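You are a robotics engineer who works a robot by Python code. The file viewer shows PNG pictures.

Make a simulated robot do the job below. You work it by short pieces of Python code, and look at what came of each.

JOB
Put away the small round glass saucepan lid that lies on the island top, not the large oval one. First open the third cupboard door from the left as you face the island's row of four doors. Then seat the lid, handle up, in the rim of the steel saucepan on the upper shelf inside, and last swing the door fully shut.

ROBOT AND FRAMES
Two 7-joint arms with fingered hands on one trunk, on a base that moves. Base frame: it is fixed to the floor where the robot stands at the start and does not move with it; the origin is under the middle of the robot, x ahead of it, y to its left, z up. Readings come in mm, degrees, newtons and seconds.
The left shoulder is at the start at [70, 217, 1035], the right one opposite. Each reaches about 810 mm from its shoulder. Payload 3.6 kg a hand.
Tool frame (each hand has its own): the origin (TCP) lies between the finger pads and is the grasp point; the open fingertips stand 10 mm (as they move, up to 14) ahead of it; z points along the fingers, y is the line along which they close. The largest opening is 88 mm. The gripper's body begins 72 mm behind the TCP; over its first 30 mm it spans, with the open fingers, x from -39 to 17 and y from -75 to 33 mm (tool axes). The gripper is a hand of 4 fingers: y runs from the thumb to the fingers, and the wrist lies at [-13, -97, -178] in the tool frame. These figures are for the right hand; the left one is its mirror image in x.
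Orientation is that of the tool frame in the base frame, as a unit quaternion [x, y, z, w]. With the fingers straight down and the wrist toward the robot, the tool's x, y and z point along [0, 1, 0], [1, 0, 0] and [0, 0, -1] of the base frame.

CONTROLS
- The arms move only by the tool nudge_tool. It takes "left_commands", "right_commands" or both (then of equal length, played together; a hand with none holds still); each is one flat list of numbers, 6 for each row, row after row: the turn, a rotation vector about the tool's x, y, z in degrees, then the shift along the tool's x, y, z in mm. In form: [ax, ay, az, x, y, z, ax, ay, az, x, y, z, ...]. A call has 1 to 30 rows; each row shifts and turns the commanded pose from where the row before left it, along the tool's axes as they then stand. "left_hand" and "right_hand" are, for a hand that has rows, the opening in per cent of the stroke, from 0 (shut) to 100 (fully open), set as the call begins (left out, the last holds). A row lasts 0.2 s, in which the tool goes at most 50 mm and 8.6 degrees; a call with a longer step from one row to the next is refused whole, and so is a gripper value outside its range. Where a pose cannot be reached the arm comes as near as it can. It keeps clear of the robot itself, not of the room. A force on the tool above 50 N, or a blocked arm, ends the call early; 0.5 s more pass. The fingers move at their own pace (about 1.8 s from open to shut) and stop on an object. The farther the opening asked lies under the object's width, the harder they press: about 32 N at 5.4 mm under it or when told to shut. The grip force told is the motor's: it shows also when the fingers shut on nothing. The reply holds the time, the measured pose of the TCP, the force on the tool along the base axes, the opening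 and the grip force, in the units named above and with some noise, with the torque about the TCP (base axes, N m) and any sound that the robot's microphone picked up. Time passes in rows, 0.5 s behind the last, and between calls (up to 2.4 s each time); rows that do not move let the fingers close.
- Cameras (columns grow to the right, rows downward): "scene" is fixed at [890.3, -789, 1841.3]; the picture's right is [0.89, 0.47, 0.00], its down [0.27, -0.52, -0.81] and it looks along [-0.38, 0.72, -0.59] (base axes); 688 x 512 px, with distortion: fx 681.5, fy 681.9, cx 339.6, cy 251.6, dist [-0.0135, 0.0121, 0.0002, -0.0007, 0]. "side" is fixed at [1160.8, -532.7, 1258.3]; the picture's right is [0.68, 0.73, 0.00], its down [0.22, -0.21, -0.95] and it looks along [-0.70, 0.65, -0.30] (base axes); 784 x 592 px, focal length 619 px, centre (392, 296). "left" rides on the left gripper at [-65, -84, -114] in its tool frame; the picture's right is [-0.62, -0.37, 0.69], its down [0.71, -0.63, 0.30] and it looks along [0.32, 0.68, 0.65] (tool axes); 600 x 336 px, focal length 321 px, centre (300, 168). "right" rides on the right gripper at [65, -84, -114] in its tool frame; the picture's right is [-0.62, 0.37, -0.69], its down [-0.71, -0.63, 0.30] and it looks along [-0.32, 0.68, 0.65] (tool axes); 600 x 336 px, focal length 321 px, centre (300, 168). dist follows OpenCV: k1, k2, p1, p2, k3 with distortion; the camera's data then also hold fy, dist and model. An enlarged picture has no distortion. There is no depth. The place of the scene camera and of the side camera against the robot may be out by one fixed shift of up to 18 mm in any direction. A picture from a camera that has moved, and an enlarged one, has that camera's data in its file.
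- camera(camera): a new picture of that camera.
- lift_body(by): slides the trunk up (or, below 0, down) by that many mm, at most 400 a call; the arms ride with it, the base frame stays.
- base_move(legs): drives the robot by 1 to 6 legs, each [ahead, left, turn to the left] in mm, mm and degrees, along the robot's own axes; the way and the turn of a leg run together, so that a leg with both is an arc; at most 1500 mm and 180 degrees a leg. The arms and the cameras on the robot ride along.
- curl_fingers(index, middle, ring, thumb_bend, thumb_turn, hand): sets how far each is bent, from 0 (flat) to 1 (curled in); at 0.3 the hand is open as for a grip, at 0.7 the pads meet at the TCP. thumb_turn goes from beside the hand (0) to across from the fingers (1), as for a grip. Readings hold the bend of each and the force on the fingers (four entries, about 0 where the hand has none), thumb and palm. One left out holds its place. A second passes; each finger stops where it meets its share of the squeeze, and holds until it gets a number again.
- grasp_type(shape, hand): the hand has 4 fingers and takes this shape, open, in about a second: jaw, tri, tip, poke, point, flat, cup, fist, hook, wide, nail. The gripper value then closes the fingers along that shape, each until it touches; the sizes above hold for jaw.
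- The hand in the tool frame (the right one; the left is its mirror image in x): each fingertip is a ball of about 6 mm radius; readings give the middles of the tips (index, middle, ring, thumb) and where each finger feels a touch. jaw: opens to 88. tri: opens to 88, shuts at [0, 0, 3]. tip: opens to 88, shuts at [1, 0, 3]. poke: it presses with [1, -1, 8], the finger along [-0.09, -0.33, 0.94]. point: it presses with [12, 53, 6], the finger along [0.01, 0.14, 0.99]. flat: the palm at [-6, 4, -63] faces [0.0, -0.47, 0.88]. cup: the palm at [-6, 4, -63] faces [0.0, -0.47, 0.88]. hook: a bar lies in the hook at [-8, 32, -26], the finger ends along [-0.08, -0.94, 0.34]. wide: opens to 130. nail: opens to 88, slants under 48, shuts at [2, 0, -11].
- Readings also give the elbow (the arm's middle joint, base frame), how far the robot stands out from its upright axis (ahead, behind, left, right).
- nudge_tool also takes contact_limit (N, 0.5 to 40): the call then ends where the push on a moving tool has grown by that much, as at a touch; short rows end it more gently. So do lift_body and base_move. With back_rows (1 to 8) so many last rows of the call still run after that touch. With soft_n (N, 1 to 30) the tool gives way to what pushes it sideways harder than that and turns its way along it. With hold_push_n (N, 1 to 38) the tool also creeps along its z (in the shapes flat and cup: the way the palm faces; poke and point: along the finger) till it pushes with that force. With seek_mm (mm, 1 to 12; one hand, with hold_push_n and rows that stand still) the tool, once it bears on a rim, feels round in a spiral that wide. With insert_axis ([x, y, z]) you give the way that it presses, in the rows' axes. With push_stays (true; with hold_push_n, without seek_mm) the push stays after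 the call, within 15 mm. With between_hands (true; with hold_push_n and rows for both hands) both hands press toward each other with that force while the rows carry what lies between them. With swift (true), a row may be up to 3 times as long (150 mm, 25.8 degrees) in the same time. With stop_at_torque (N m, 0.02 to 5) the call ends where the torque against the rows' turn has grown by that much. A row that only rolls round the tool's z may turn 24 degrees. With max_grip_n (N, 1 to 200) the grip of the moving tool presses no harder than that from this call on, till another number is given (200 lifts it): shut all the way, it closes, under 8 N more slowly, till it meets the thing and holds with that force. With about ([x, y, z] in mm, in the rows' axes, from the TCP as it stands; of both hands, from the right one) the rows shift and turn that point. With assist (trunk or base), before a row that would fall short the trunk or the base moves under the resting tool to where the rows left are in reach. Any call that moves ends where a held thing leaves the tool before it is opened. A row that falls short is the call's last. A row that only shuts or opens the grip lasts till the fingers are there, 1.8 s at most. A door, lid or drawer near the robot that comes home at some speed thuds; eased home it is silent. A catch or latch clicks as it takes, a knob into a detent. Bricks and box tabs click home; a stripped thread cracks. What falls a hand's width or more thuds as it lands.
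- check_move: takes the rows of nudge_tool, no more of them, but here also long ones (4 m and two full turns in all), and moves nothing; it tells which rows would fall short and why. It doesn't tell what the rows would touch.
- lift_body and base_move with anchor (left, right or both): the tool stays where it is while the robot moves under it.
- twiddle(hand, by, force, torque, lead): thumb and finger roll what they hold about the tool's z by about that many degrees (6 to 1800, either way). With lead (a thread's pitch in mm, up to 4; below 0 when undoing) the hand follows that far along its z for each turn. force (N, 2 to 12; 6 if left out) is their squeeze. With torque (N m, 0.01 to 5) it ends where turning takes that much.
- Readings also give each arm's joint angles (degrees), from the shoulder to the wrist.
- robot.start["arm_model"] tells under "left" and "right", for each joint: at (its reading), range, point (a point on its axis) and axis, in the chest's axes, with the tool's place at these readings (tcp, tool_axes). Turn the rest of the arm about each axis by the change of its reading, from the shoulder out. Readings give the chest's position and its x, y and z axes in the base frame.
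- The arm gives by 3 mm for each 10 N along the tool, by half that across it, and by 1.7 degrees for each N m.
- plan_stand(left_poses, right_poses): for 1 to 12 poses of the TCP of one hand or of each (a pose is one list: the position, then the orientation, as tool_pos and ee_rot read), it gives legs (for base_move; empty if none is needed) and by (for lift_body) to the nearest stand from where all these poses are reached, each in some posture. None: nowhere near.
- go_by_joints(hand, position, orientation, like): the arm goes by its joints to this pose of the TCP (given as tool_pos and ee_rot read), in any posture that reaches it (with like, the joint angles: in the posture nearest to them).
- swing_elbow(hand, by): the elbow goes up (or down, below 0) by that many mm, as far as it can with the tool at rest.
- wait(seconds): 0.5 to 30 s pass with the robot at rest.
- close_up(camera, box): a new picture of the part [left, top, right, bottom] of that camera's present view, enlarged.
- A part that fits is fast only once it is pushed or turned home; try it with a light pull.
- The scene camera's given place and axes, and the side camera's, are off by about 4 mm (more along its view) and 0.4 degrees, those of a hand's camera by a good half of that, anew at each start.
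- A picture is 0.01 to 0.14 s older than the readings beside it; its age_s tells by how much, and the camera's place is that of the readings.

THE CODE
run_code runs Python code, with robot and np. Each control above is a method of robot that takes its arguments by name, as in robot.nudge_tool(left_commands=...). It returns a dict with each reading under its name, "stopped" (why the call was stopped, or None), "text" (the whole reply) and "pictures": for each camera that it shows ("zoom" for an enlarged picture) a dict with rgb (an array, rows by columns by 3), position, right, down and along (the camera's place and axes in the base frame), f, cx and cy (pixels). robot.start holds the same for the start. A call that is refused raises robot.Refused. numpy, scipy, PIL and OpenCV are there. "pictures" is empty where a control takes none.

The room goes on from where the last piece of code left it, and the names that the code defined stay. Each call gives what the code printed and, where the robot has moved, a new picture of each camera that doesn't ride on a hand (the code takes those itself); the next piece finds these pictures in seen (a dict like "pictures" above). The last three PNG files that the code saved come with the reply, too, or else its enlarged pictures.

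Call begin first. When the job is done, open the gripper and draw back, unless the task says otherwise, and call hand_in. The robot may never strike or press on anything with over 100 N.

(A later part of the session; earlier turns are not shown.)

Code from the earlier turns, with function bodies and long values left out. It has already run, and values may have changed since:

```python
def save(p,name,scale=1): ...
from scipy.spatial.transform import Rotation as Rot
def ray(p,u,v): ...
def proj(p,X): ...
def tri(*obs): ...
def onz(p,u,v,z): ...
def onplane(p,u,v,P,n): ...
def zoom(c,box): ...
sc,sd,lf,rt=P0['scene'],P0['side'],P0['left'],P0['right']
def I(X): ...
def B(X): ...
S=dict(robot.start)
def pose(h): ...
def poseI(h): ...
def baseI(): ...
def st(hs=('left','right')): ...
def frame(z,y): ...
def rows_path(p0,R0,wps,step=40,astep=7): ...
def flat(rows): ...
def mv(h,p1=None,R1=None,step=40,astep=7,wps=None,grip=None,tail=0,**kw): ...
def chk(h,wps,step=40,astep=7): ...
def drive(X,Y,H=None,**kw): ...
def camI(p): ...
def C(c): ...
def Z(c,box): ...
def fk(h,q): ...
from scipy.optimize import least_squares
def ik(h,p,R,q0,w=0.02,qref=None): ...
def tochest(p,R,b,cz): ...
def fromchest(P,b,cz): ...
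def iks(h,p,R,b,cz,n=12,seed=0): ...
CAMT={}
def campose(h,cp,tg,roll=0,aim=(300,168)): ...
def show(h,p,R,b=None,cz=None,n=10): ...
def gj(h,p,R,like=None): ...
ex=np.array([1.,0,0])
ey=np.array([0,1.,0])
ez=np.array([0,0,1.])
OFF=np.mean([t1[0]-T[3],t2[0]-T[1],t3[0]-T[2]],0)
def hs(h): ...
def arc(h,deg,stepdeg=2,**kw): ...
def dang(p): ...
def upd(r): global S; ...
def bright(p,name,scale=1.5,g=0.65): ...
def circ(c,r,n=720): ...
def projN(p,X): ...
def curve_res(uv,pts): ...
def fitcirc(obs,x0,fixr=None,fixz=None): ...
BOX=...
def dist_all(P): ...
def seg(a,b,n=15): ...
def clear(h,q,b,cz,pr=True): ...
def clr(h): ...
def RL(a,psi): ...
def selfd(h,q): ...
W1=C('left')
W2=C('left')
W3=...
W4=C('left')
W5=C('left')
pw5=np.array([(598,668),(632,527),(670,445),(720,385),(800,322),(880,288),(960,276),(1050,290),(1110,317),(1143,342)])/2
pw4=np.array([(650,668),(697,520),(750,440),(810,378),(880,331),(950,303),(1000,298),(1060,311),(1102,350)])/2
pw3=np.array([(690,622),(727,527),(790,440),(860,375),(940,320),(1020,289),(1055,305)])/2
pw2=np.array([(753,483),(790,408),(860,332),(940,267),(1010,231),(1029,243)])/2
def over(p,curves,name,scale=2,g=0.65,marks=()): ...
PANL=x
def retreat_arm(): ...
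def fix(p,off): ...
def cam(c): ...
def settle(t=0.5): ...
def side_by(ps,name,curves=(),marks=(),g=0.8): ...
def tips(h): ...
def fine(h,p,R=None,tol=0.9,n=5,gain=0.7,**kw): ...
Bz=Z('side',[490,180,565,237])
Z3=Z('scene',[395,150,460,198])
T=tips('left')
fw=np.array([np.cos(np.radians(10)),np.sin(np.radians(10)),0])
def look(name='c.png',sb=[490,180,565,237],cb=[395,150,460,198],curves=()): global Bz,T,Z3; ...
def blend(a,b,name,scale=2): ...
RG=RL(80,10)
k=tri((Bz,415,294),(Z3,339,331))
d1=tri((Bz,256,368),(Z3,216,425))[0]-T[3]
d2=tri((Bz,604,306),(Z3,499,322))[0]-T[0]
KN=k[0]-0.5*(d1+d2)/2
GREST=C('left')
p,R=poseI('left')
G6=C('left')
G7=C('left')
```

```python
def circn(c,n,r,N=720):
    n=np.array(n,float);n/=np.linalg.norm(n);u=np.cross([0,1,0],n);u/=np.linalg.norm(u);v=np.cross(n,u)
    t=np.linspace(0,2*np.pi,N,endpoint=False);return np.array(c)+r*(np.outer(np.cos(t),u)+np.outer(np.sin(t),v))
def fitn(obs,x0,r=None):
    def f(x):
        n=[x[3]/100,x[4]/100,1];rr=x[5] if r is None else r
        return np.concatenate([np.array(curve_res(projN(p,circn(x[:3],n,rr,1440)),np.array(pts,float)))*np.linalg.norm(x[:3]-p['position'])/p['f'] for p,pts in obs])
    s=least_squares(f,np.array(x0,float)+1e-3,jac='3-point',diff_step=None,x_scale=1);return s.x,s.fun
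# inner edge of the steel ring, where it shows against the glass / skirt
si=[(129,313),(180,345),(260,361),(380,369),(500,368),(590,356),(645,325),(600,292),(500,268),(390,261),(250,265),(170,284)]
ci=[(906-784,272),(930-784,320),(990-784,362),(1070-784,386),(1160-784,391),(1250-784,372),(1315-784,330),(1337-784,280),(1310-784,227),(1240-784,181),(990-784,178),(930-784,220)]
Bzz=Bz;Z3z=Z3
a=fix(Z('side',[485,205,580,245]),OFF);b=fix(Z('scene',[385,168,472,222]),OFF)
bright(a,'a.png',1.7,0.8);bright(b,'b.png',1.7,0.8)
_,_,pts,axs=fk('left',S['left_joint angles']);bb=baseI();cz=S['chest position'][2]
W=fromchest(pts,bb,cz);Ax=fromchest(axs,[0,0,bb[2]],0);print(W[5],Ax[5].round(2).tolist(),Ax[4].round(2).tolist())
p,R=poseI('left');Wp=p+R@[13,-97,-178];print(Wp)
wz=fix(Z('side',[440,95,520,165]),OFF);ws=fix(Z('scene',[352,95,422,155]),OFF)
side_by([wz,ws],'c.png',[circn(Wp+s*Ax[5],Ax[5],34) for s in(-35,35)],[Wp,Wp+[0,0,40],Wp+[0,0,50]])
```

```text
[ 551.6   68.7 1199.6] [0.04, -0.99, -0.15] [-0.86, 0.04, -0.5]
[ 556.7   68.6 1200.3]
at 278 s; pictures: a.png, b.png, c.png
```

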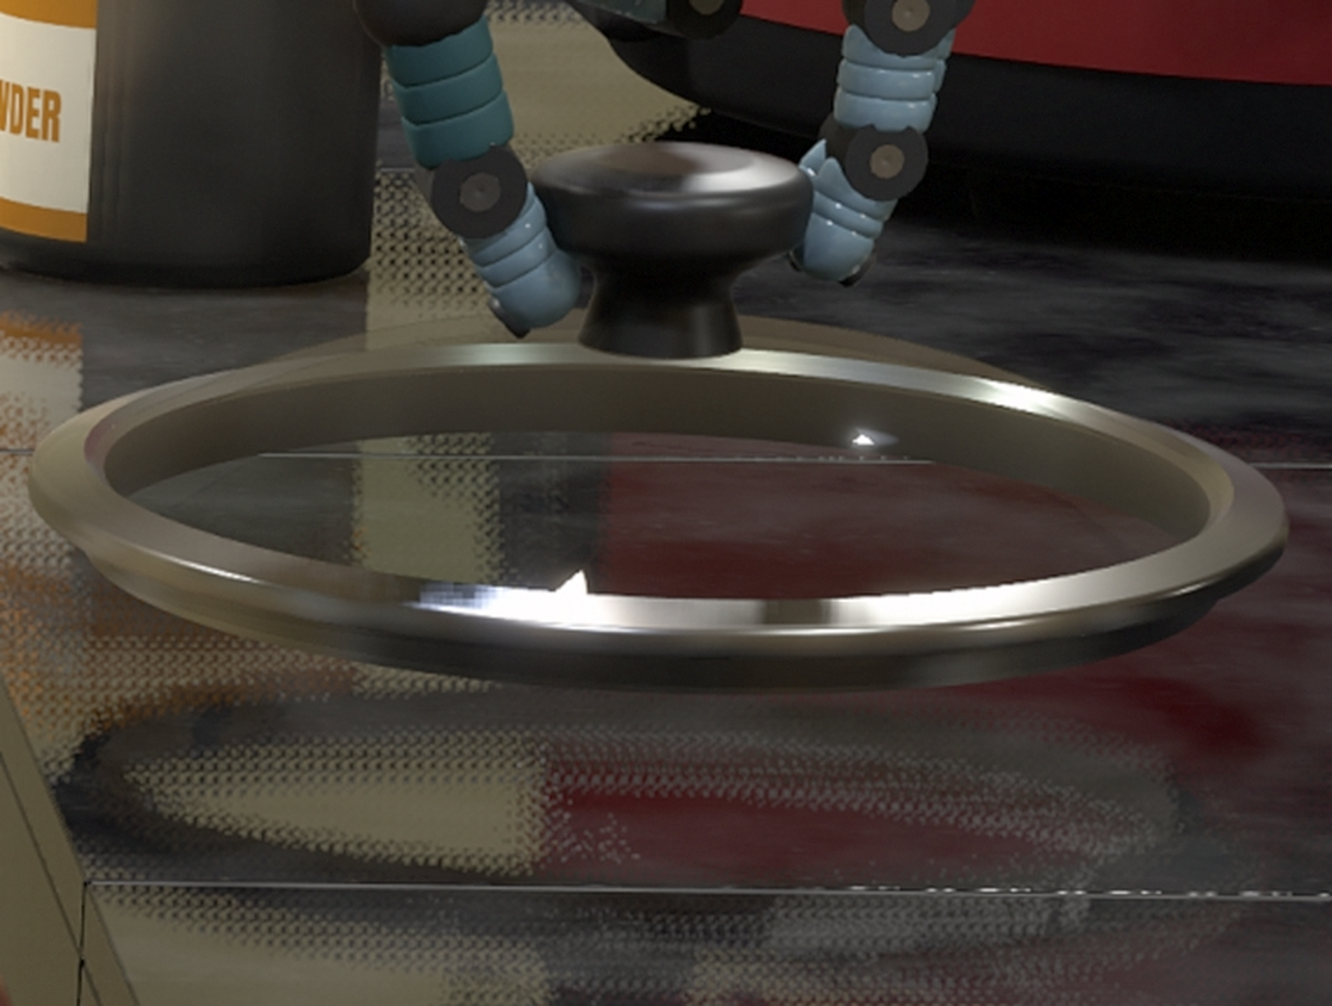

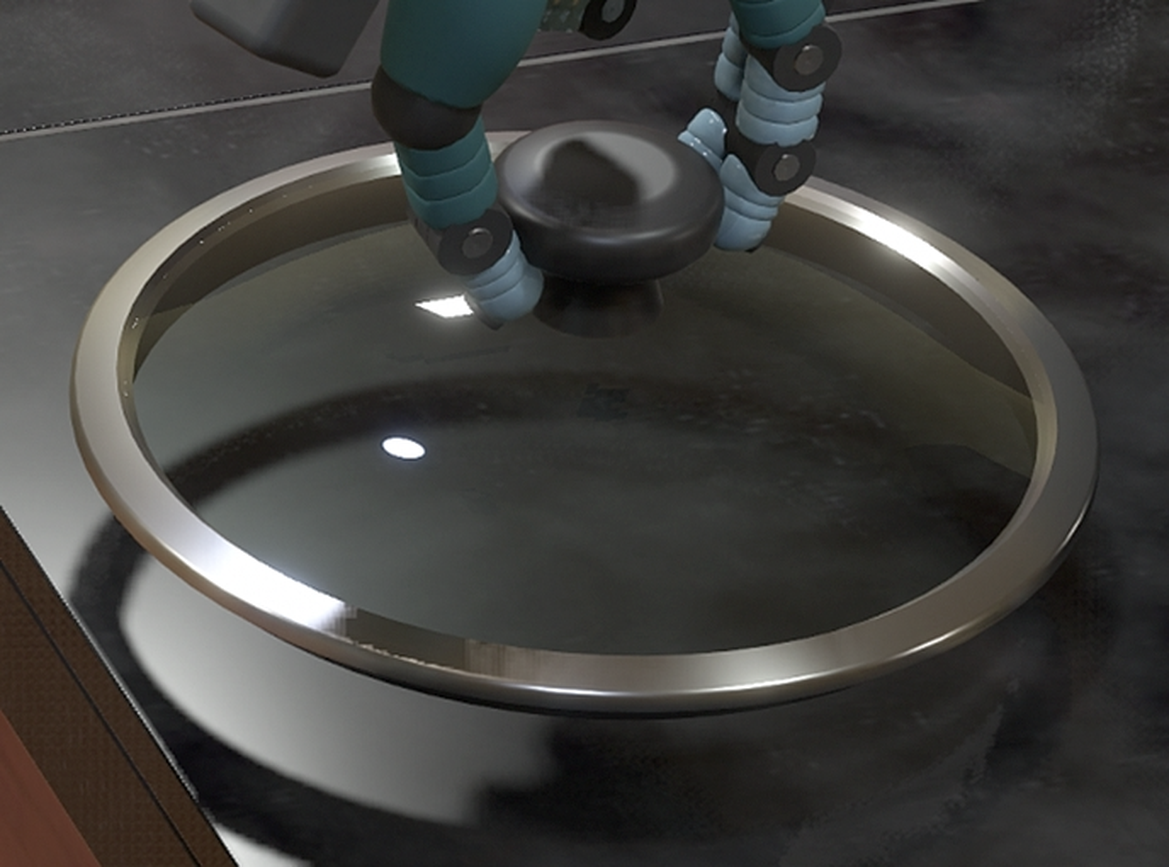

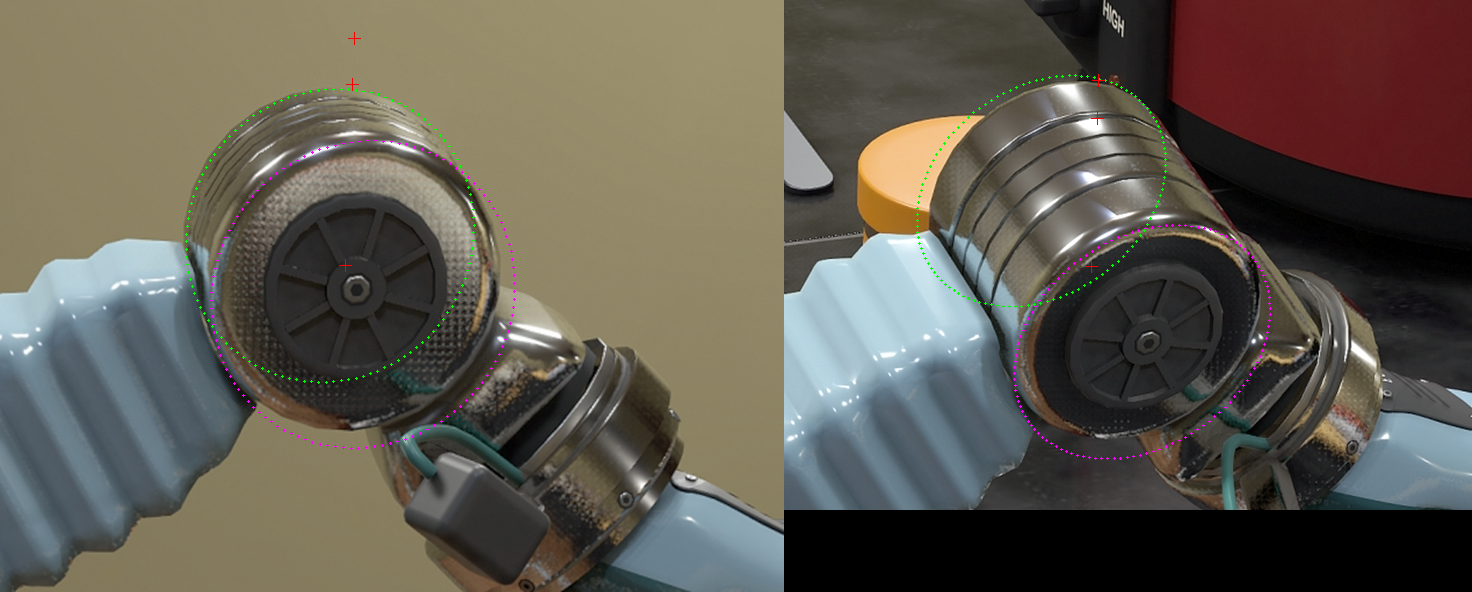

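```python
from scipy.ndimage import map_coordinates,gaussian_filter
def snap(p,pts,X,rng=3,sig=0.8):
    # move hand-picked points along the curve's normal to the strongest edge
    uv=projN(p,X);img=np.stack([gaussian_filter(np.sqrt(p['rgb'][...,c]/255.),sig) for c in range(3)]);out=[]
    for q in np.array(pts,float):
        i=np.linalg.norm(uv-q,axis=1).argmin();t=uv[(i+1)%len(uv)]-uv[i-1];t/=np.linalg.norm(t);n=np.array([t[1],-t[0]])
        s=np.arange(-rng,rng+.01,0.1);g=np.zeros(len(s))
        for k in(-2,-1,0,1,2):
            P=q+k*t+np.outer(s,n)-0.5
            v=np.array([map_coordinates(img[c],[P[:,1],P[:,0]],order=1,mode='nearest') for c in range(3)])
            g+=np.linalg.norm(np.gradient(v,axis=1),axis=0)
        out.append(q+n*s[gaussian_filter(g,4).argmax()])
    return np.array(out)
si=np.array([(105,468),(125,497),(200,535),(300,566),(420,587),(700,599),(880,596),(1000,587),(1120,565),(1190,535),(1210,508),(1150,450),(1000,403),(850,378),(500,365),(350,374),(200,407),(130,440)])/1.7
ci=np.array([(137,410),(160,465),(220,535),(320,597),(600,656),(750,650),(880,615),(980,550),(1030,480)])/1.7
x,f=fitn([(a,si),(b,ci)],[682,79,1009,0,0,79]);print(x,f)
X=circn(x[:3],[x[3]/100,x[4]/100,1],x[5]);si2=snap(a,si,X,2);ci2=snap(b,ci,X,2)
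x,f=fitn([(a,si2),(b,ci2)],x);print(x,f)
xin=x;nl=np.array([x[3]/100,x[4]/100,1]);nl/=np.linalg.norm(nl)
ktop=tri((a,672/1.7,160/1.7),(b,607/1.7,170/1.7));print('knob top',ktop,(ktop[0]-x[:3])@nl)
p,R=poseI('left');print('in tool',R.T@(x[:3]-p),(R.T@nl).round(3).tolist())
side_by([a,b],'a.png',[circn(x[:3],nl,x[5]),circn(x[:3]-5*nl,nl,90.5),circn(x[:3]-14*nl,nl,82)])
G8=C('left');over(G8,[circn(x[:3],nl,x[5]),circn(x[:3]-5*nl,nl,90.5)],'b.png',2,0.8,marks=tips('left'))
ZG8=Z('left',[300,90,600,336]);bright(ZG8,'c.png',2,0.8)
```

```text
[ 681.6   78.2 1008.7   -1.3   -3.    78.4] [-0.9 -0.3 -0.1 -0.6 -0.6  0.7  0.5  0.2 -0.2 -0.2 -0.1  0.6  0.1 -0.2 -0.2 -0.5  0.2  0.4  0.1  0.7  0.4 -0.   0.4 -0.2 -0.2  0.3 -0.2]
[ 681.6   78.4 1008.7   -0.8   -2.7   78.7] [-0.7 -0.6  0.1 -0.8 -0.5  0.4  0.4  0.3  0.1 -0.4  0.2  0.4  0.1 -0.  -0.3 -0.4 -0.   0.3  0.3  0.5  0.2  0.4  0.4  0.1 -0.2 -0.1 -0.2]
knob top (array([ 681.5,   78.2, 1055.3]), array([0.6, 0.6])) 46.63958630648711
in tool [-0.  -6.9 32.1] [-0.022, 0.158, -0.987]
at 278 s; pictures: a.png, b.png, c.png
```

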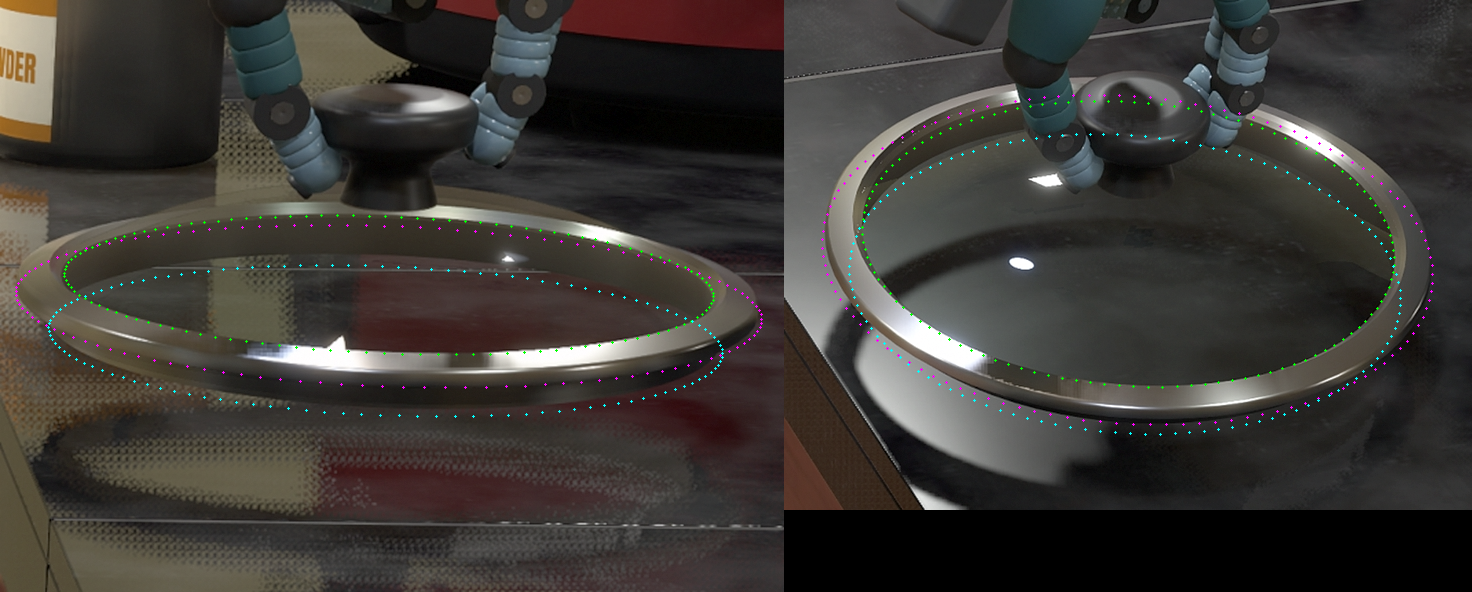

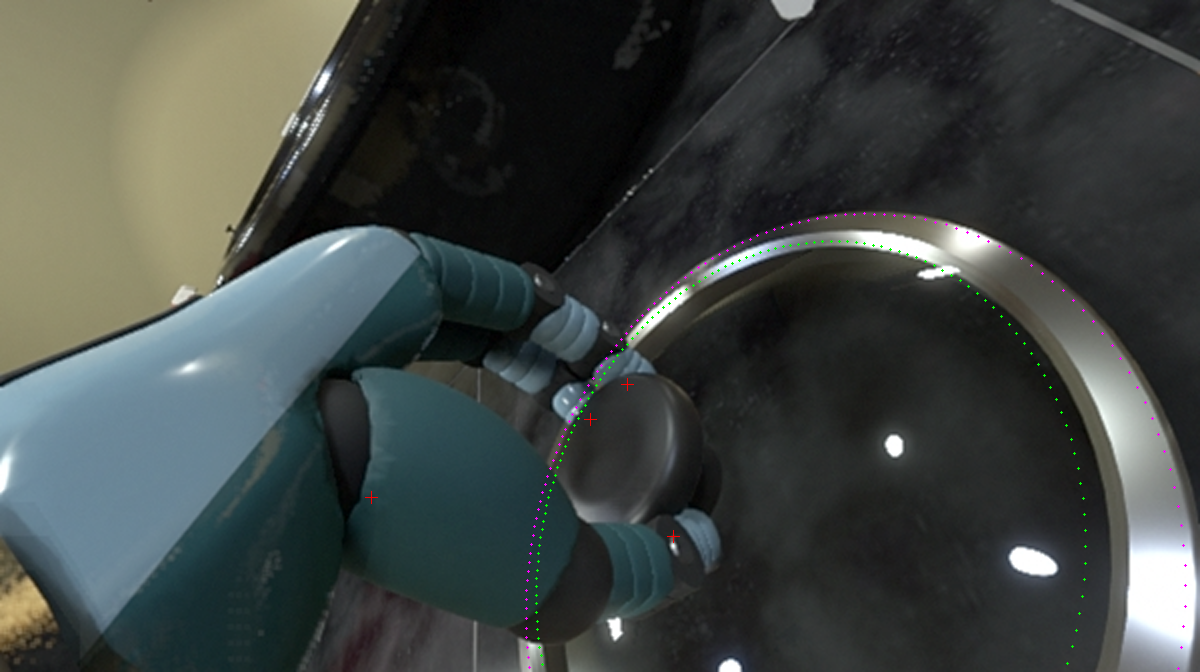

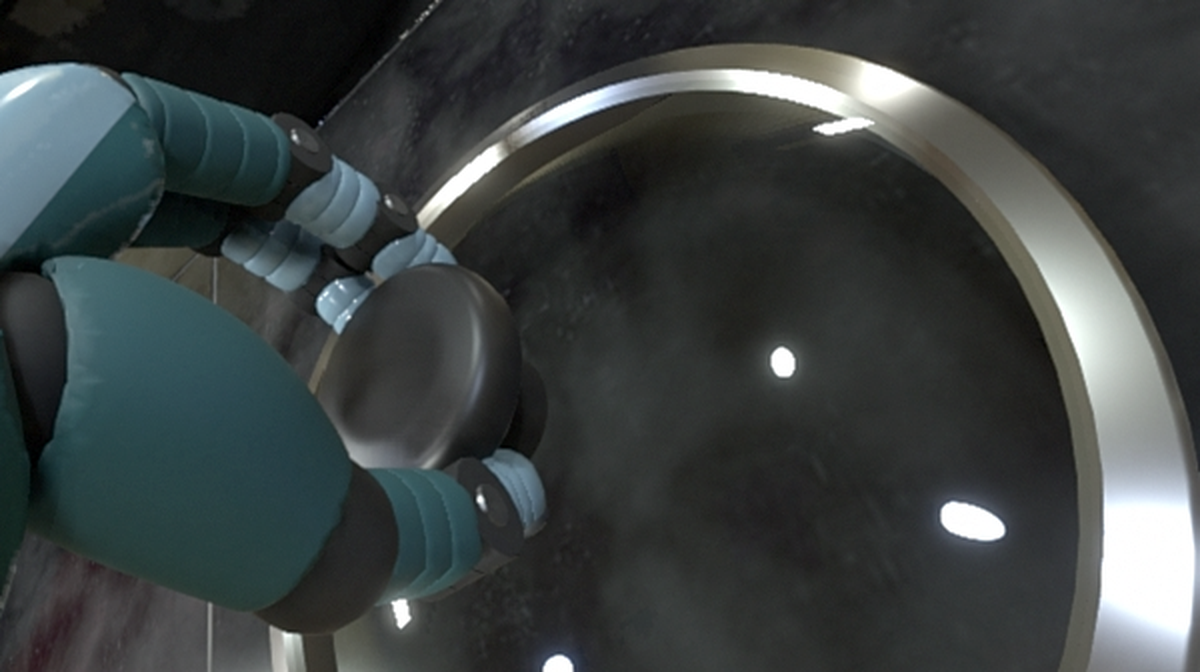

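```python
p,R=poseI('left');LC=R.T@(xin[:3]-3*nl-p);LN=R.T@nl   # centre of the lid's outer edge, normal; tool frame
lo=np.array([(415,215),(500,128),(600,70),(720,43),(850,57),(960,105),(1070,200),(1150,325),(1193,480),(1196,560),(1188,650),(270,640),(272,668)])/2
Xo=circn(p+R@LC,nl,90.3,1440);lo2=snap(ZG8,lo,Xo,3)
def shifted(c,d,R): 
    q=dict(c);q['position']=c['position']+R@d;return q
s=least_squares(lambda d:curve_res(projN(shifted(ZG8,d,R),Xo),lo2),[.1,.1,.1]);print('cam shift (tool)',s.x,s.fun)
DC=s.x
def Rtool(c): return np.column_stack([c['right'],c['down'],c['along']])@CAMT['left'][1].T
def cal(c): return shifted(c,DC,Rtool(c))
obs=[]
for W_,pw in((W2,pw2),(W3,pw3),(W4,pw4),(W5,pw5)): obs.append((cal(W_),snap(W_,pw,circ(PANL[:3],PANL[3],1440),2)))
x,f=fitcirc(obs,PANL);print('pan',x,np.abs(f).max())
for o in obs: print(fitcirc([o],x,fixr=x[3])[0],fitcirc([o],x,fixr=x[3],fixz=x[2])[0])
PANC=x
print('ceil',tri((cal(W1),300,92.5),(cal(W2),264,101.5),(cal(W3),225,114.5),(cal(W4),156.5,103),(cal(W5),26,83.5)))
print('ceil on wall',[onplane(cal(w),u,v,[0,85,0],ey) for w,u,v in((W1,300,92.5),(W3,225,114.5),(W5,26,83.5),(W4,0,175))])
print('rail',onplane(cal(W1),278/2,0,[653,0,0],ex),onplane(cal(W1),207/2,290/2,[653,0,0],ex))
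```

```text
cam shift (tool) [0.6 2.2 1.2] [ 4.4  0.4  0.7  0.6  0.4 -0.  -1.7 -3.6  1.3  0.6  1.7 -2.1 -2. ]
pan [999.5 -66.5 547.4  90.2] 2.3746805975487217
[1000.8  -66.   547.7   90.2] [1002.   -65.7  547.4   90.2]
[1000.7  -67.4  546.9   90.2] [999.8 -67.7 547.4  90.2]
[996.8 -65.5 547.1  90.2] [996.2 -65.6 547.4  90.2]
[998.  -67.4 549.1  90.2] [1000.6  -66.9  547.4   90.2]
ceil (array([1094. ,   53.1,  789.6]), array([3.3, 3.3, 1.6, 0.7, 3.1]))
ceil on wall [array([1168.2,   85. ,  807.9]), array([1138.5,   85. ,  810.1]), array([1125.5,   85. ,  810.3]), array([955.9,  85. , 808.7])]
rail [ 653.  -127.1  741.7] [653.  -35.3 740.5]
at 278 s; pictures: none, as the robot has not moved
```

```python
BOX['rail']=([614,-430,740],[653,95,940]);BOX['ceil']=([634,-430,809],[1200,95,940]);BOX['shelf']=([676,-420,432],[1200,85,452])
def clear(h,q,b,cz,pr=True):
    p,R,pts,_=fk(h,q); sg=1 if h=='right' else -1
    parts={'upper':(seg(pts[1],pts[3]),58),'fore':(seg(pts[3],pts[5],30),36),'wrist':(pts[5:6],41),'hand':(seg(pts[6],p+R@[-10*sg,-10,-70]),38),'cam':([p+R@[65*sg,-84,-114]],25),
           'fing':(np.array([p+R@[x*sg,y,z] for x in(-23,8) for y in(-40,40) for z in(3,-45)]),9)}
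    out=[]
    for n,(P,r) in parts.items():
        d=dist_all(fromchest(P,b,cz)); k=min(d,key=d.get); out.append((round(d[k]-r),n,k))
    out.sort()
    if pr: print('   clear',h,out[:4])
    return out
PC=np.array([999.5,-66.5,547.5])
def lidclear(p,R):
    c=p+R@LC;n=R@LN
    P=np.vstack([circn(c,n,90.5,120),circn(c-8.5*n,n,82,120)])
    d=dist_all(P);k=min(d,key=d.get)
    rr=np.hypot(P[:,0]-PC[0],P[:,1]-PC[1]);dp=np.hypot(np.maximum(0,rr-90.5),np.maximum(0,P[:,2]-PC[2])).min()
    hd=seg([1012,-155,540],[1040,-320,552],20);dh=np.linalg.norm(P[:,None]-hd[None],axis=2).min()-12
    return 'lid',round(d[k]),k,'pan',round(dp,1),'handle',round(dh)
def RLid(tilt,psi):
    # tool orientation which holds the lid level, then tipped front-up by tilt
    R0=RL(81,psi);n=R0@LN;ax=np.cross(n,ez);R0=Rot.from_rotvec(ax/np.linalg.norm(ax)*np.arcsin(np.linalg.norm(ax))).as_matrix()@R0
    s=np.radians(psi);return Rot.from_rotvec(np.radians(-tilt)*np.array([-np.sin(s),np.cos(s),0])).as_matrix()@R0
PATH=[([850,-245,530],9,0),([895,-245,535],9,0),([900,-245,575],7,0),([905,-240,604],4,0),([950,-150,603],3,8),([995,-70,602],3,15),([1000,-66,585],0,15)]
for bb,cz in(([215,-420,-25],580),([215,-450,-20],560),([205,-440,-25],540)):
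    print(bb,cz);q=np.array([20,50,10,110,30,-80,20.])
    for p,t,ps in PATH:
        R=RLid(t,ps);pc,Rc=tochest(p,R,bb,cz);q,e,m=ik('left',pc,Rc,q,qref=q)
        print(p,q,round(e),round(m),fromchest(fk('left',q)[2][3],bb,cz),clear('left',q,bb,cz,False)[:2],lidclear(np.array(p),R))
    clear('right',S['right_joint angles'],bb,cz)
```

```text
[215, -420, -25] 580
[850, -245, 530] [ 19.4  49.4  17.4 121.8  31.5 -94.7  28.6] 0 20 [537.6 -92.1 425.5] [(46, 'wrist', 'rail'), (51, 'fore', 'rail')] ('lid', 21, 'shelf', 'pan', np.float64(50.4), 'handle', 77)
[895, -245, 535] [ 28.7  49.9   9.7 111.   30.2 -90.5  26.2] 0 25 [ 560.1 -103.7  440.8] [(47, 'fore', 'shelf'), (58, 'fing', 'shelf')] ('lid', 26, 'shelf', 'pan', np.float64(24.9), 'handle', 37)
[900, -245, 575] [ 41.4  50.7   3.8 105.3  32.  -96.3  24.2] 0 19 [ 585.5 -115.   468.8] [(34, 'upper', 'shelf'), (48, 'fore', 'shelf')] ('lid', 69, 'shelf', 'pan', np.float64(23.0), 'handle', 22)
[905, -240, 604] [  52.3   50.3   -1.    98.4   32.8 -101.    21.4] 0 14 [ 603.6 -126.7  494.6] [(13, 'wrist', 'ceil'), (18, 'fore', 'ceil')] ('lid', 89, 'wallR', 'pan', np.float64(29.0), 'handle', 29)
[950, -150, 603] [ 57.   54.5  -1.1  82.4  30.1 -94.4  15.8] 0 21 [ 602.6 -112.6  516.6] [(12, 'wrist', 'ceil'), (17, 'fore', 'ceil')] ('lid', 102, 'shelf', 'pan', np.float64(9.6), 'handle', 7)
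[995, -70, 602] [ 70.1  54.5  -6.5  60.4  23.8 -84.8   9.2] 0 30 [ 613.  -119.   551.6] [(13, 'wrist', 'ceil'), (18, 'fore', 'ceil')] ('lid', 65, 'wallL', 'pan', np.float64(5.9), 'handle', 6)
[1000, -66, 585] [ 72.1  53.6  -7.6  55.4  23.4 -84.4   7.8] 0 31 [ 616.1 -123.8  556.1] [(23, 'wrist', 'ceil'), (28, 'fore', 'ceil')] ('lid', 62, 'wallL', 'pan', np.float64(0.0), 'handle', -5)
   clear right [(307, 'cam', 'stileR'), (326, 'fing', 'stileR'), (333, 'hand', 'stileR'), (369, 'upper', 'stileR')]
[215, -450, -20] 560
[850, -245, 530] [ 29.1  50.8   9.6 116.7  34.9 -93.8  26.8] 0 21 [ 531.6 -102.3  424.2] [(46, 'wrist', 'rail'), (51, 'fore', 'rail')] ('lid', 21, 'shelf', 'pan', np.float64(50.4), 'handle', 77)
[895, -245, 535] [ 38.8  49.1   1.9 105.6  32.6 -89.9  23.5] 0 25 [ 554.7 -118.7  437.7] [(49, 'fore', 'shelf'), (58, 'fing', 'shelf')] ('lid', 26, 'shelf', 'pan', np.float64(24.9), 'handle', 37)
[900, -245, 575] [ 51.2  48.1  -3.2  99.2  33.2 -95.6  21. ] 0 19 [ 578.8 -132.8  466. ] [(40, 'upper', 'shelf'), (49, 'wrist', 'ceil')] ('lid', 69, 'shelf', 'pan', np.float64(23.0), 'handle', 22)
[905, -240, 604] [  61.5   46.6   -7.3   91.7   33.2 -100.1   17.9] 0 15 [ 595.5 -145.6  493.5] [(13, 'wrist', 'ceil'), (18, 'fore', 'ceil')] ('lid', 89, 'wallR', 'pan', np.float64(29.0), 'handle', 29)
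[950, -150, 603] [ 68.5  49.6  -8.8  73.8  29.4 -92.8  11.8] 0 22 [ 596.1 -135.9  519.7] [(12, 'wrist', 'ceil'), (17, 'fore', 'ceil')] ('lid', 102, 'shelf', 'pan', np.float64(9.6), 'handle', 7)
[995, -70, 602] [ 84.   47.9 -14.3  46.9  21.9 -80.9   4.5] 0 34 [ 605.2 -147.3  568.3] [(13, 'wrist', 'ceil'), (18, 'fore', 'ceil')] ('lid', 65, 'wallL', 'pan', np.float64(5.9), 'handle', 6)
[1000, -66, 585] [ 87.1  46.5 -15.5  40.   21.1 -79.7   2.7] 0 35 [ 607.7 -153.7  578.1] [(23, 'wrist', 'ceil'), (28, 'fore', 'ceil')] ('lid', 62, 'wallL', 'pan', np.float64(0.0), 'handle', -5)
   clear right [(243, 'cam', 'stileR'), (259, 'fing', 'stileR'), (267, 'hand', 'stileR'), (313, 'wrist', 'stileR')]
[205, -440, -25] 540
[850, -245, 530] [ 27.3  53.8  16.3 116.2  36.1 -96.7  26.2] 0 18 [ 544.7 -106.5  413.5] [(46, 'wrist', 'rail'), (51, 'fore', 'rail')] ('lid', 21, 'shelf', 'pan', np.float64(50.4), 'handle', 77)
[895, -245, 535] [ 37.4  53.4   7.3 105.2  34.1 -92.3  23.4] 0 23 [ 565.3 -120.3  428.7] [(39, 'fore', 'shelf'), (53, 'upper', 'shelf')] ('lid', 26, 'shelf', 'pan', np.float64(24.9), 'handle', 37)
[900, -245, 575] [ 51.4  52.8   0.3  98.3  34.3 -97.8  20.7] 0 17 [ 588.6 -135.5  458.4] [(30, 'upper', 'shelf'), (41, 'fore', 'shelf')] ('lid', 69, 'shelf', 'pan', np.float64(23.0), 'handle', 22)
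[905, -240, 604] [  63.1   51.2   -5.2   90.3   33.6 -102.1   17.2] 0 13 [ 604.6 -150.   486.4] [(13, 'wrist', 'ceil'), (18, 'fore', 'ceil')] ('lid', 89, 'wallR', 'pan', np.float64(29.0), 'handle', 29)
[950, -150, 603] [ 70.5  54.3  -7.5  72.3  29.1 -94.7  10.7] 0 20 [ 604.  -140.6  512.3] [(12, 'wrist', 'ceil'), (17, 'fore', 'ceil')] ('lid', 102, 'shelf', 'pan', np.float64(9.6), 'handle', 7)
[995, -70, 602] [ 88.   52.  -14.3  44.7  20.1 -82.3   3. ] 0 33 [ 611.2 -153.7  562.3] [(13, 'wrist', 'ceil'), (18, 'fore', 'ceil')] ('lid', 65, 'wallL', 'pan', np.float64(5.9), 'handle', 6)
[1000, -66, 585] [ 91.4  50.6 -15.7  37.6  18.9 -80.9   1.2] 0 34 [ 612.9 -159.9  572.6] [(23, 'wrist', 'ceil'), (28, 'fore', 'ceil')] ('lid', 62, 'wallL', 'pan', np.float64(0.0), 'handle', -5)
   clear right [(317, 'cam', 'stileR'), (337, 'fing', 'stileR'), (344, 'hand', 'stileR'), (379, 'upper', 'stileR')]
at 278 s; pictures: none, as the robot has not moved
```

```python
BB=[215,-450,-20];CZ=560
p,R=poseI('left');mv('left',p+[0,0,35],R,step=8)
r=drive(-250,-450,-20);st(['left']);hs('left')
G9=C('left');blend(G8,G9,'a.png')
b=baseI();cz=S['chest position'][2]
pe,Re=np.array([850,-245,532.]),RLid(9,0)
pA=pe+[b[0]-BB[0],b[1]-BB[1],cz-CZ];print(pA)
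chk('left',[(pA,Re)],step=20,astep=3);
```

```text
t 284.2 stopped None base [-249.2 -449.7  -20.2] chest z 1146.7 out [616.0, 318.0, 608.0, 764.0]
  left p [ 483.2 -112.5 1078.6] z [0.17, 0.01, -0.99] y [0.98, 0.03, 0.17] F [-0.   0.3 -1.9] w 29.9 g 12.1 elb [  82.8  -81.4 1066.6] q [43.1, 61.2, -3.0, 78.8, 46.2, -78.4, 10.0]
   tips [[-7.6, 20.6, 3.1], [7.7, 22.3, 2.1], [21.4, -4.1, -56.5], [1.1, -20.9, 2.2]] ff [5.7, 6.0, 0.1, 0.1, 18.5, 0.0] touch [[-6.1, 17.8, 2.7], [6.6, 17.4, 0.9], None, [0.0, -19.6, 0.0]] M [0.0, -0.04, -0.01]
[ 385.8 -244.7 1118.7]
every row is in reach
left fingertips at the last pose, as now bent (base frame): [[469.0, 102.0, 1122.0], [459.0, 113.0, 1123.0], [418.0, 94.0, 1170.0], [434.0, 80.0, 1109.0]]
at 284 s; pictures: scene, side, a.png
```

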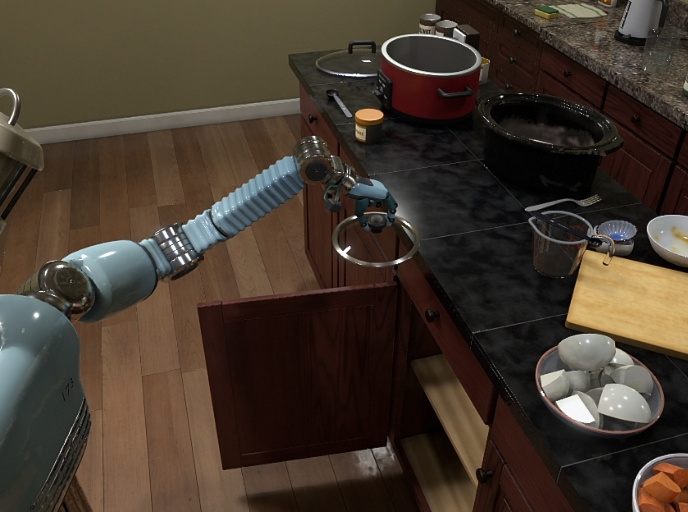

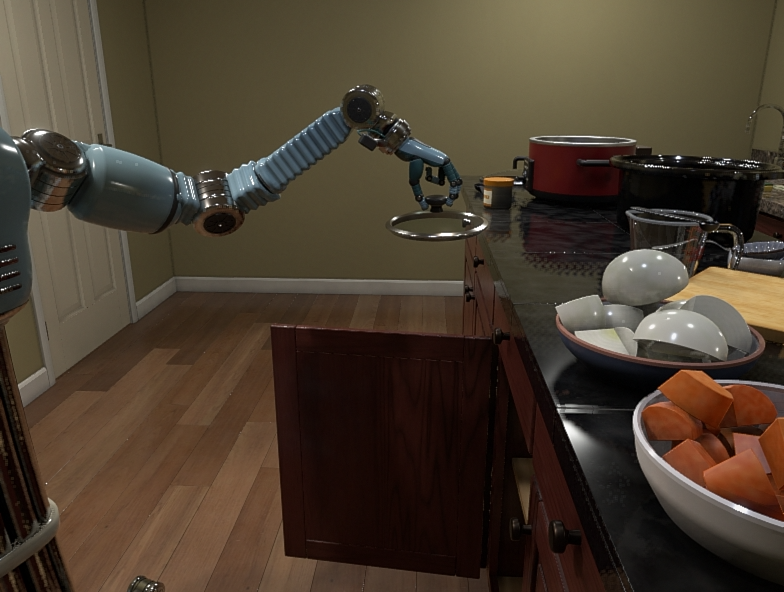

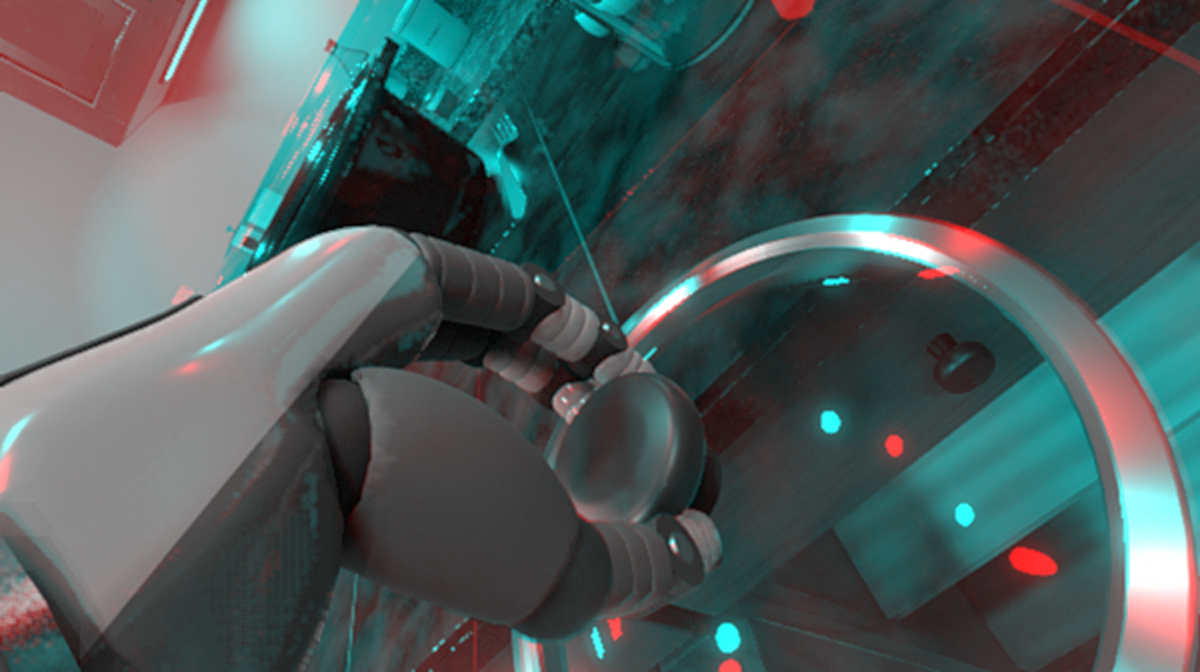

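```python
mv('left',pA,Re,step=25,astep=3);st(['left'])
d=CZ-S['chest position'][2]
upd(robot.lift_body(by=d/2));upd(robot.lift_body(by=CZ-S['chest position'][2]));st(['left']);hs('left');clr('left')
q=S['left_joint angles']
for X in range(-250,230,50): print(X,clear('left',q,[X,-450,-20],CZ,False)[:2])
G10=C('left');blend(G8,G10,'a.png')
p,R=poseI('left')
u=proj(fix(camI(sd),OFF),p+R@LC);v=proj(fix(camI(sc),OFF),p+R@LC);print(u,v)
a=fix(Z('side',[int(u[0]-70),min(487,int(u[1]-60)),int(u[0]+70),min(592,int(u[1]+45))]),OFF);b=fix(Z('scene',[int(v[0]-50),int(v[1]-42),int(v[0]+50),int(v[1]+32)]),OFF)
side_by([a,b],'b.png',[circn(p+R@(LC+3*LN),R@LN,78.7),circn(p+R@LC,R@LN,90.3)],tips('left'))
```

```text
t 286.1 stopped None base [-249.1 -449.7  -20.2] chest z 1146.7 out [568.0, 318.0, 536.0, 764.0]
  left p [ 389.5 -247.2 1117.7] z [0.31, -0.02, -0.95] y [0.95, 0.01, 0.31] F [-0.3  0.3 -2.5] w 29.9 g 11.8 elb [  59.7  -69.9 1044.6] q [27.5, 61.3, 6.0, 116.3, 42.1, -88.2, 34.3]
t 294.5 stopped None base [-249.1 -449.7  -20.2] chest z 558.0 out [567.0, 318.0, 537.0, 765.0]
  left p [ 389.2 -245.8  529.9] z [0.31, -0.02, -0.95] y [0.95, 0.01, 0.31] F [-0.4 -0.2 -2.3] w 29.9 g 11.9 elb [ 57.7 -70.5 453.1] q [27.5, 61.7, 6.0, 116.2, 42.6, -88.1, 34.4]
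   tips [[-7.6, 20.6, 3.1], [7.0, 22.6, 2.3], [21.4, -4.1, -56.5], [0.7, -19.8, 3.1]] ff [6.2, 5.3, 0.1, 0.0, 17.3, 0.0] touch [[-6.3, 18.0, 2.0], [6.7, 18.0, 1.0], None, [-0.6, -20.0, 0.5]] M [-0.0, 0.01, -0.01]
   clear left [(133, 'upper', 'door'), (155, 'fore', 'door'), (230, 'fing', 'stileR'), (258, 'hand', 'rail')]
-250 [(133, 'upper', 'door'), (155, 'fore', 'door')]
-200 [(123, 'upper', 'door'), (145, 'fore', 'door')]
-150 [(118, 'upper', 'door'), (140, 'fore', 'door')]
-100 [(113, 'upper', 'door'), (126, 'fing', 'shelf')]
-50 [(94, 'fing', 'shelf'), (108, 'upper', 'door')]
0 [(81, 'fing', 'shelf'), (89, 'hand', 'rail')]
50 [(61, 'wrist', 'rail'), (62, 'fing', 'shelf')]
100 [(32, 'wrist', 'rail'), (37, 'fore', 'rail')]
150 [(27, 'wrist', 'rail'), (32, 'fore', 'rail')]
200 [(36, 'wrist', 'rail'), (41, 'fore', 'rail')]
[381.4 533.7] [349.9 470.3]
at 295 s; pictures: scene, side, a.png, b.png
```

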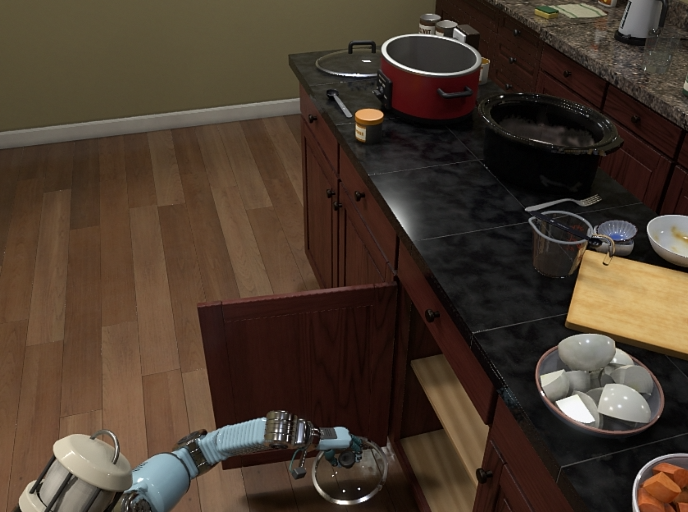

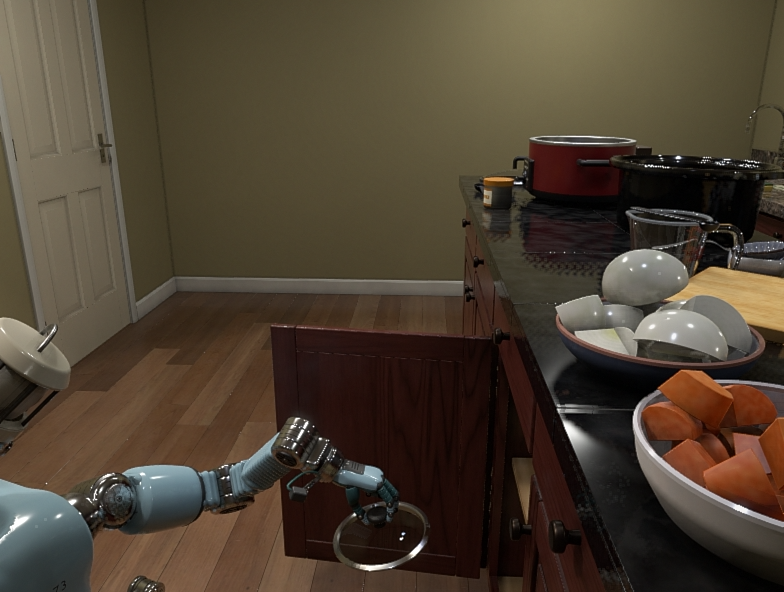

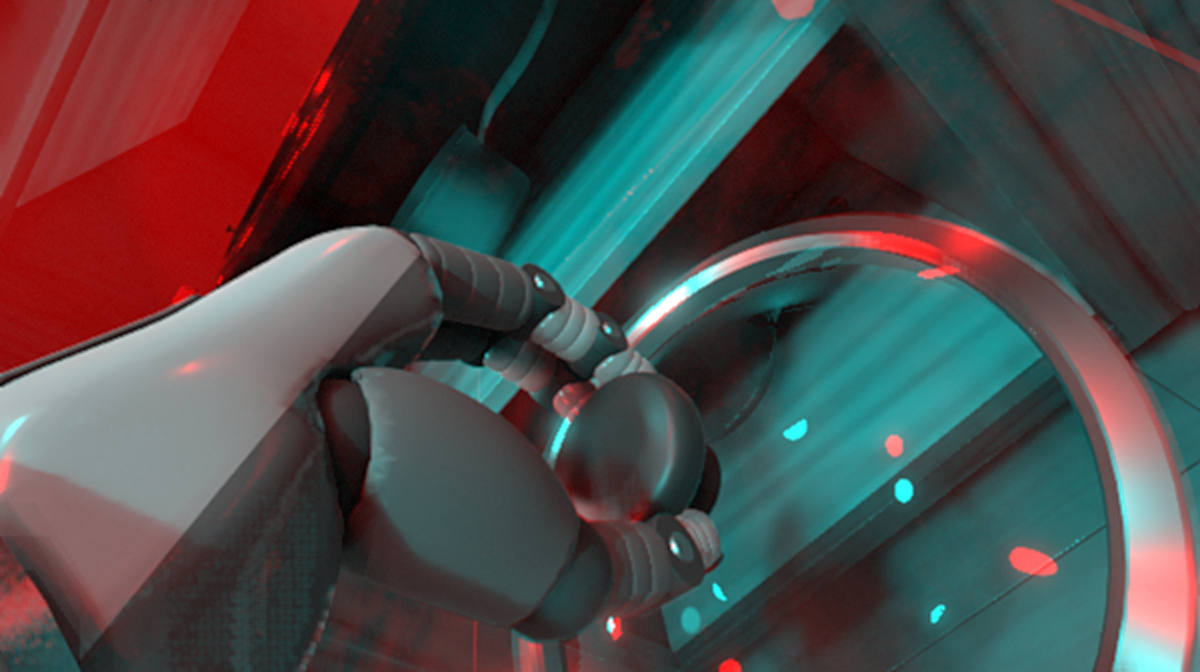

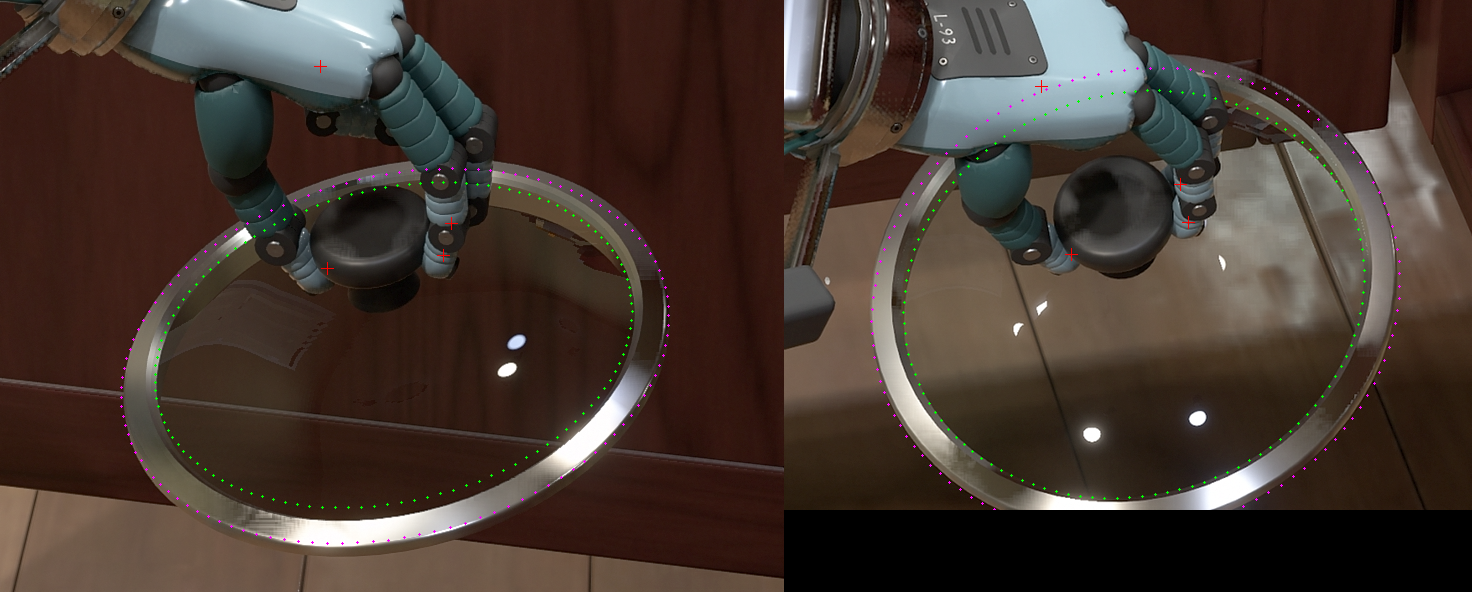

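```python
so=np.array([(123,400),(140,325),(190,260),(240,220),(330,177),(400,162),(520,164),(600,190),(655,245),(668,310),(645,395),(590,462),(500,520),(400,551),(300,554),(210,527),(150,474)],float)
co=np.array([(871,300),(885,230),(930,160),(1220,58),(1300,90),(1370,170),(1395,260),(1385,350),(1340,435),(1280,488),(960,488),(900,425),(878,365)],float)-[784,0]
c0=p+R@LC;n0=R@LN
x,f=fitn([(a,so),(b,co)],[*c0,100*n0[0]/n0[2],100*n0[1]/n0[2],90.3]);X=circn(x[:3],[x[3]/100,x[4]/100,1],x[5],1440)
x,f=fitn([(a,snap(a,so,X,3)),(b,snap(b,co,X,3))],x);print(x,np.abs(f).max())
n1=np.array([x[3]/100,x[4]/100,1]);n1/=np.linalg.norm(n1)
print('fixed: LC',R.T@(x[:3]-p),'LN',(R.T@n1).round(3).tolist(),'was',LC,LN.round(3).tolist())
ZG=Z('left',[300,90,600,336]);bright(ZG,'a.png',2,0.6)
side_by([a,b],'b.png',[circn(x[:3],n1,x[5])])
LCf,LNf=R.T@(x[:3]-p),R.T@n1
```

```text
[ 393.5 -242.7  491.4  -18.1   -5.6   90.3] 1.303530706371581
fixed: LC [ 4.  -7.8 37.8] LN [-0.08, 0.136, -0.987] was [ 0.  -7.4 35.1] [-0.022, 0.158, -0.987]
at 295 s; pictures: a.png, b.png
```

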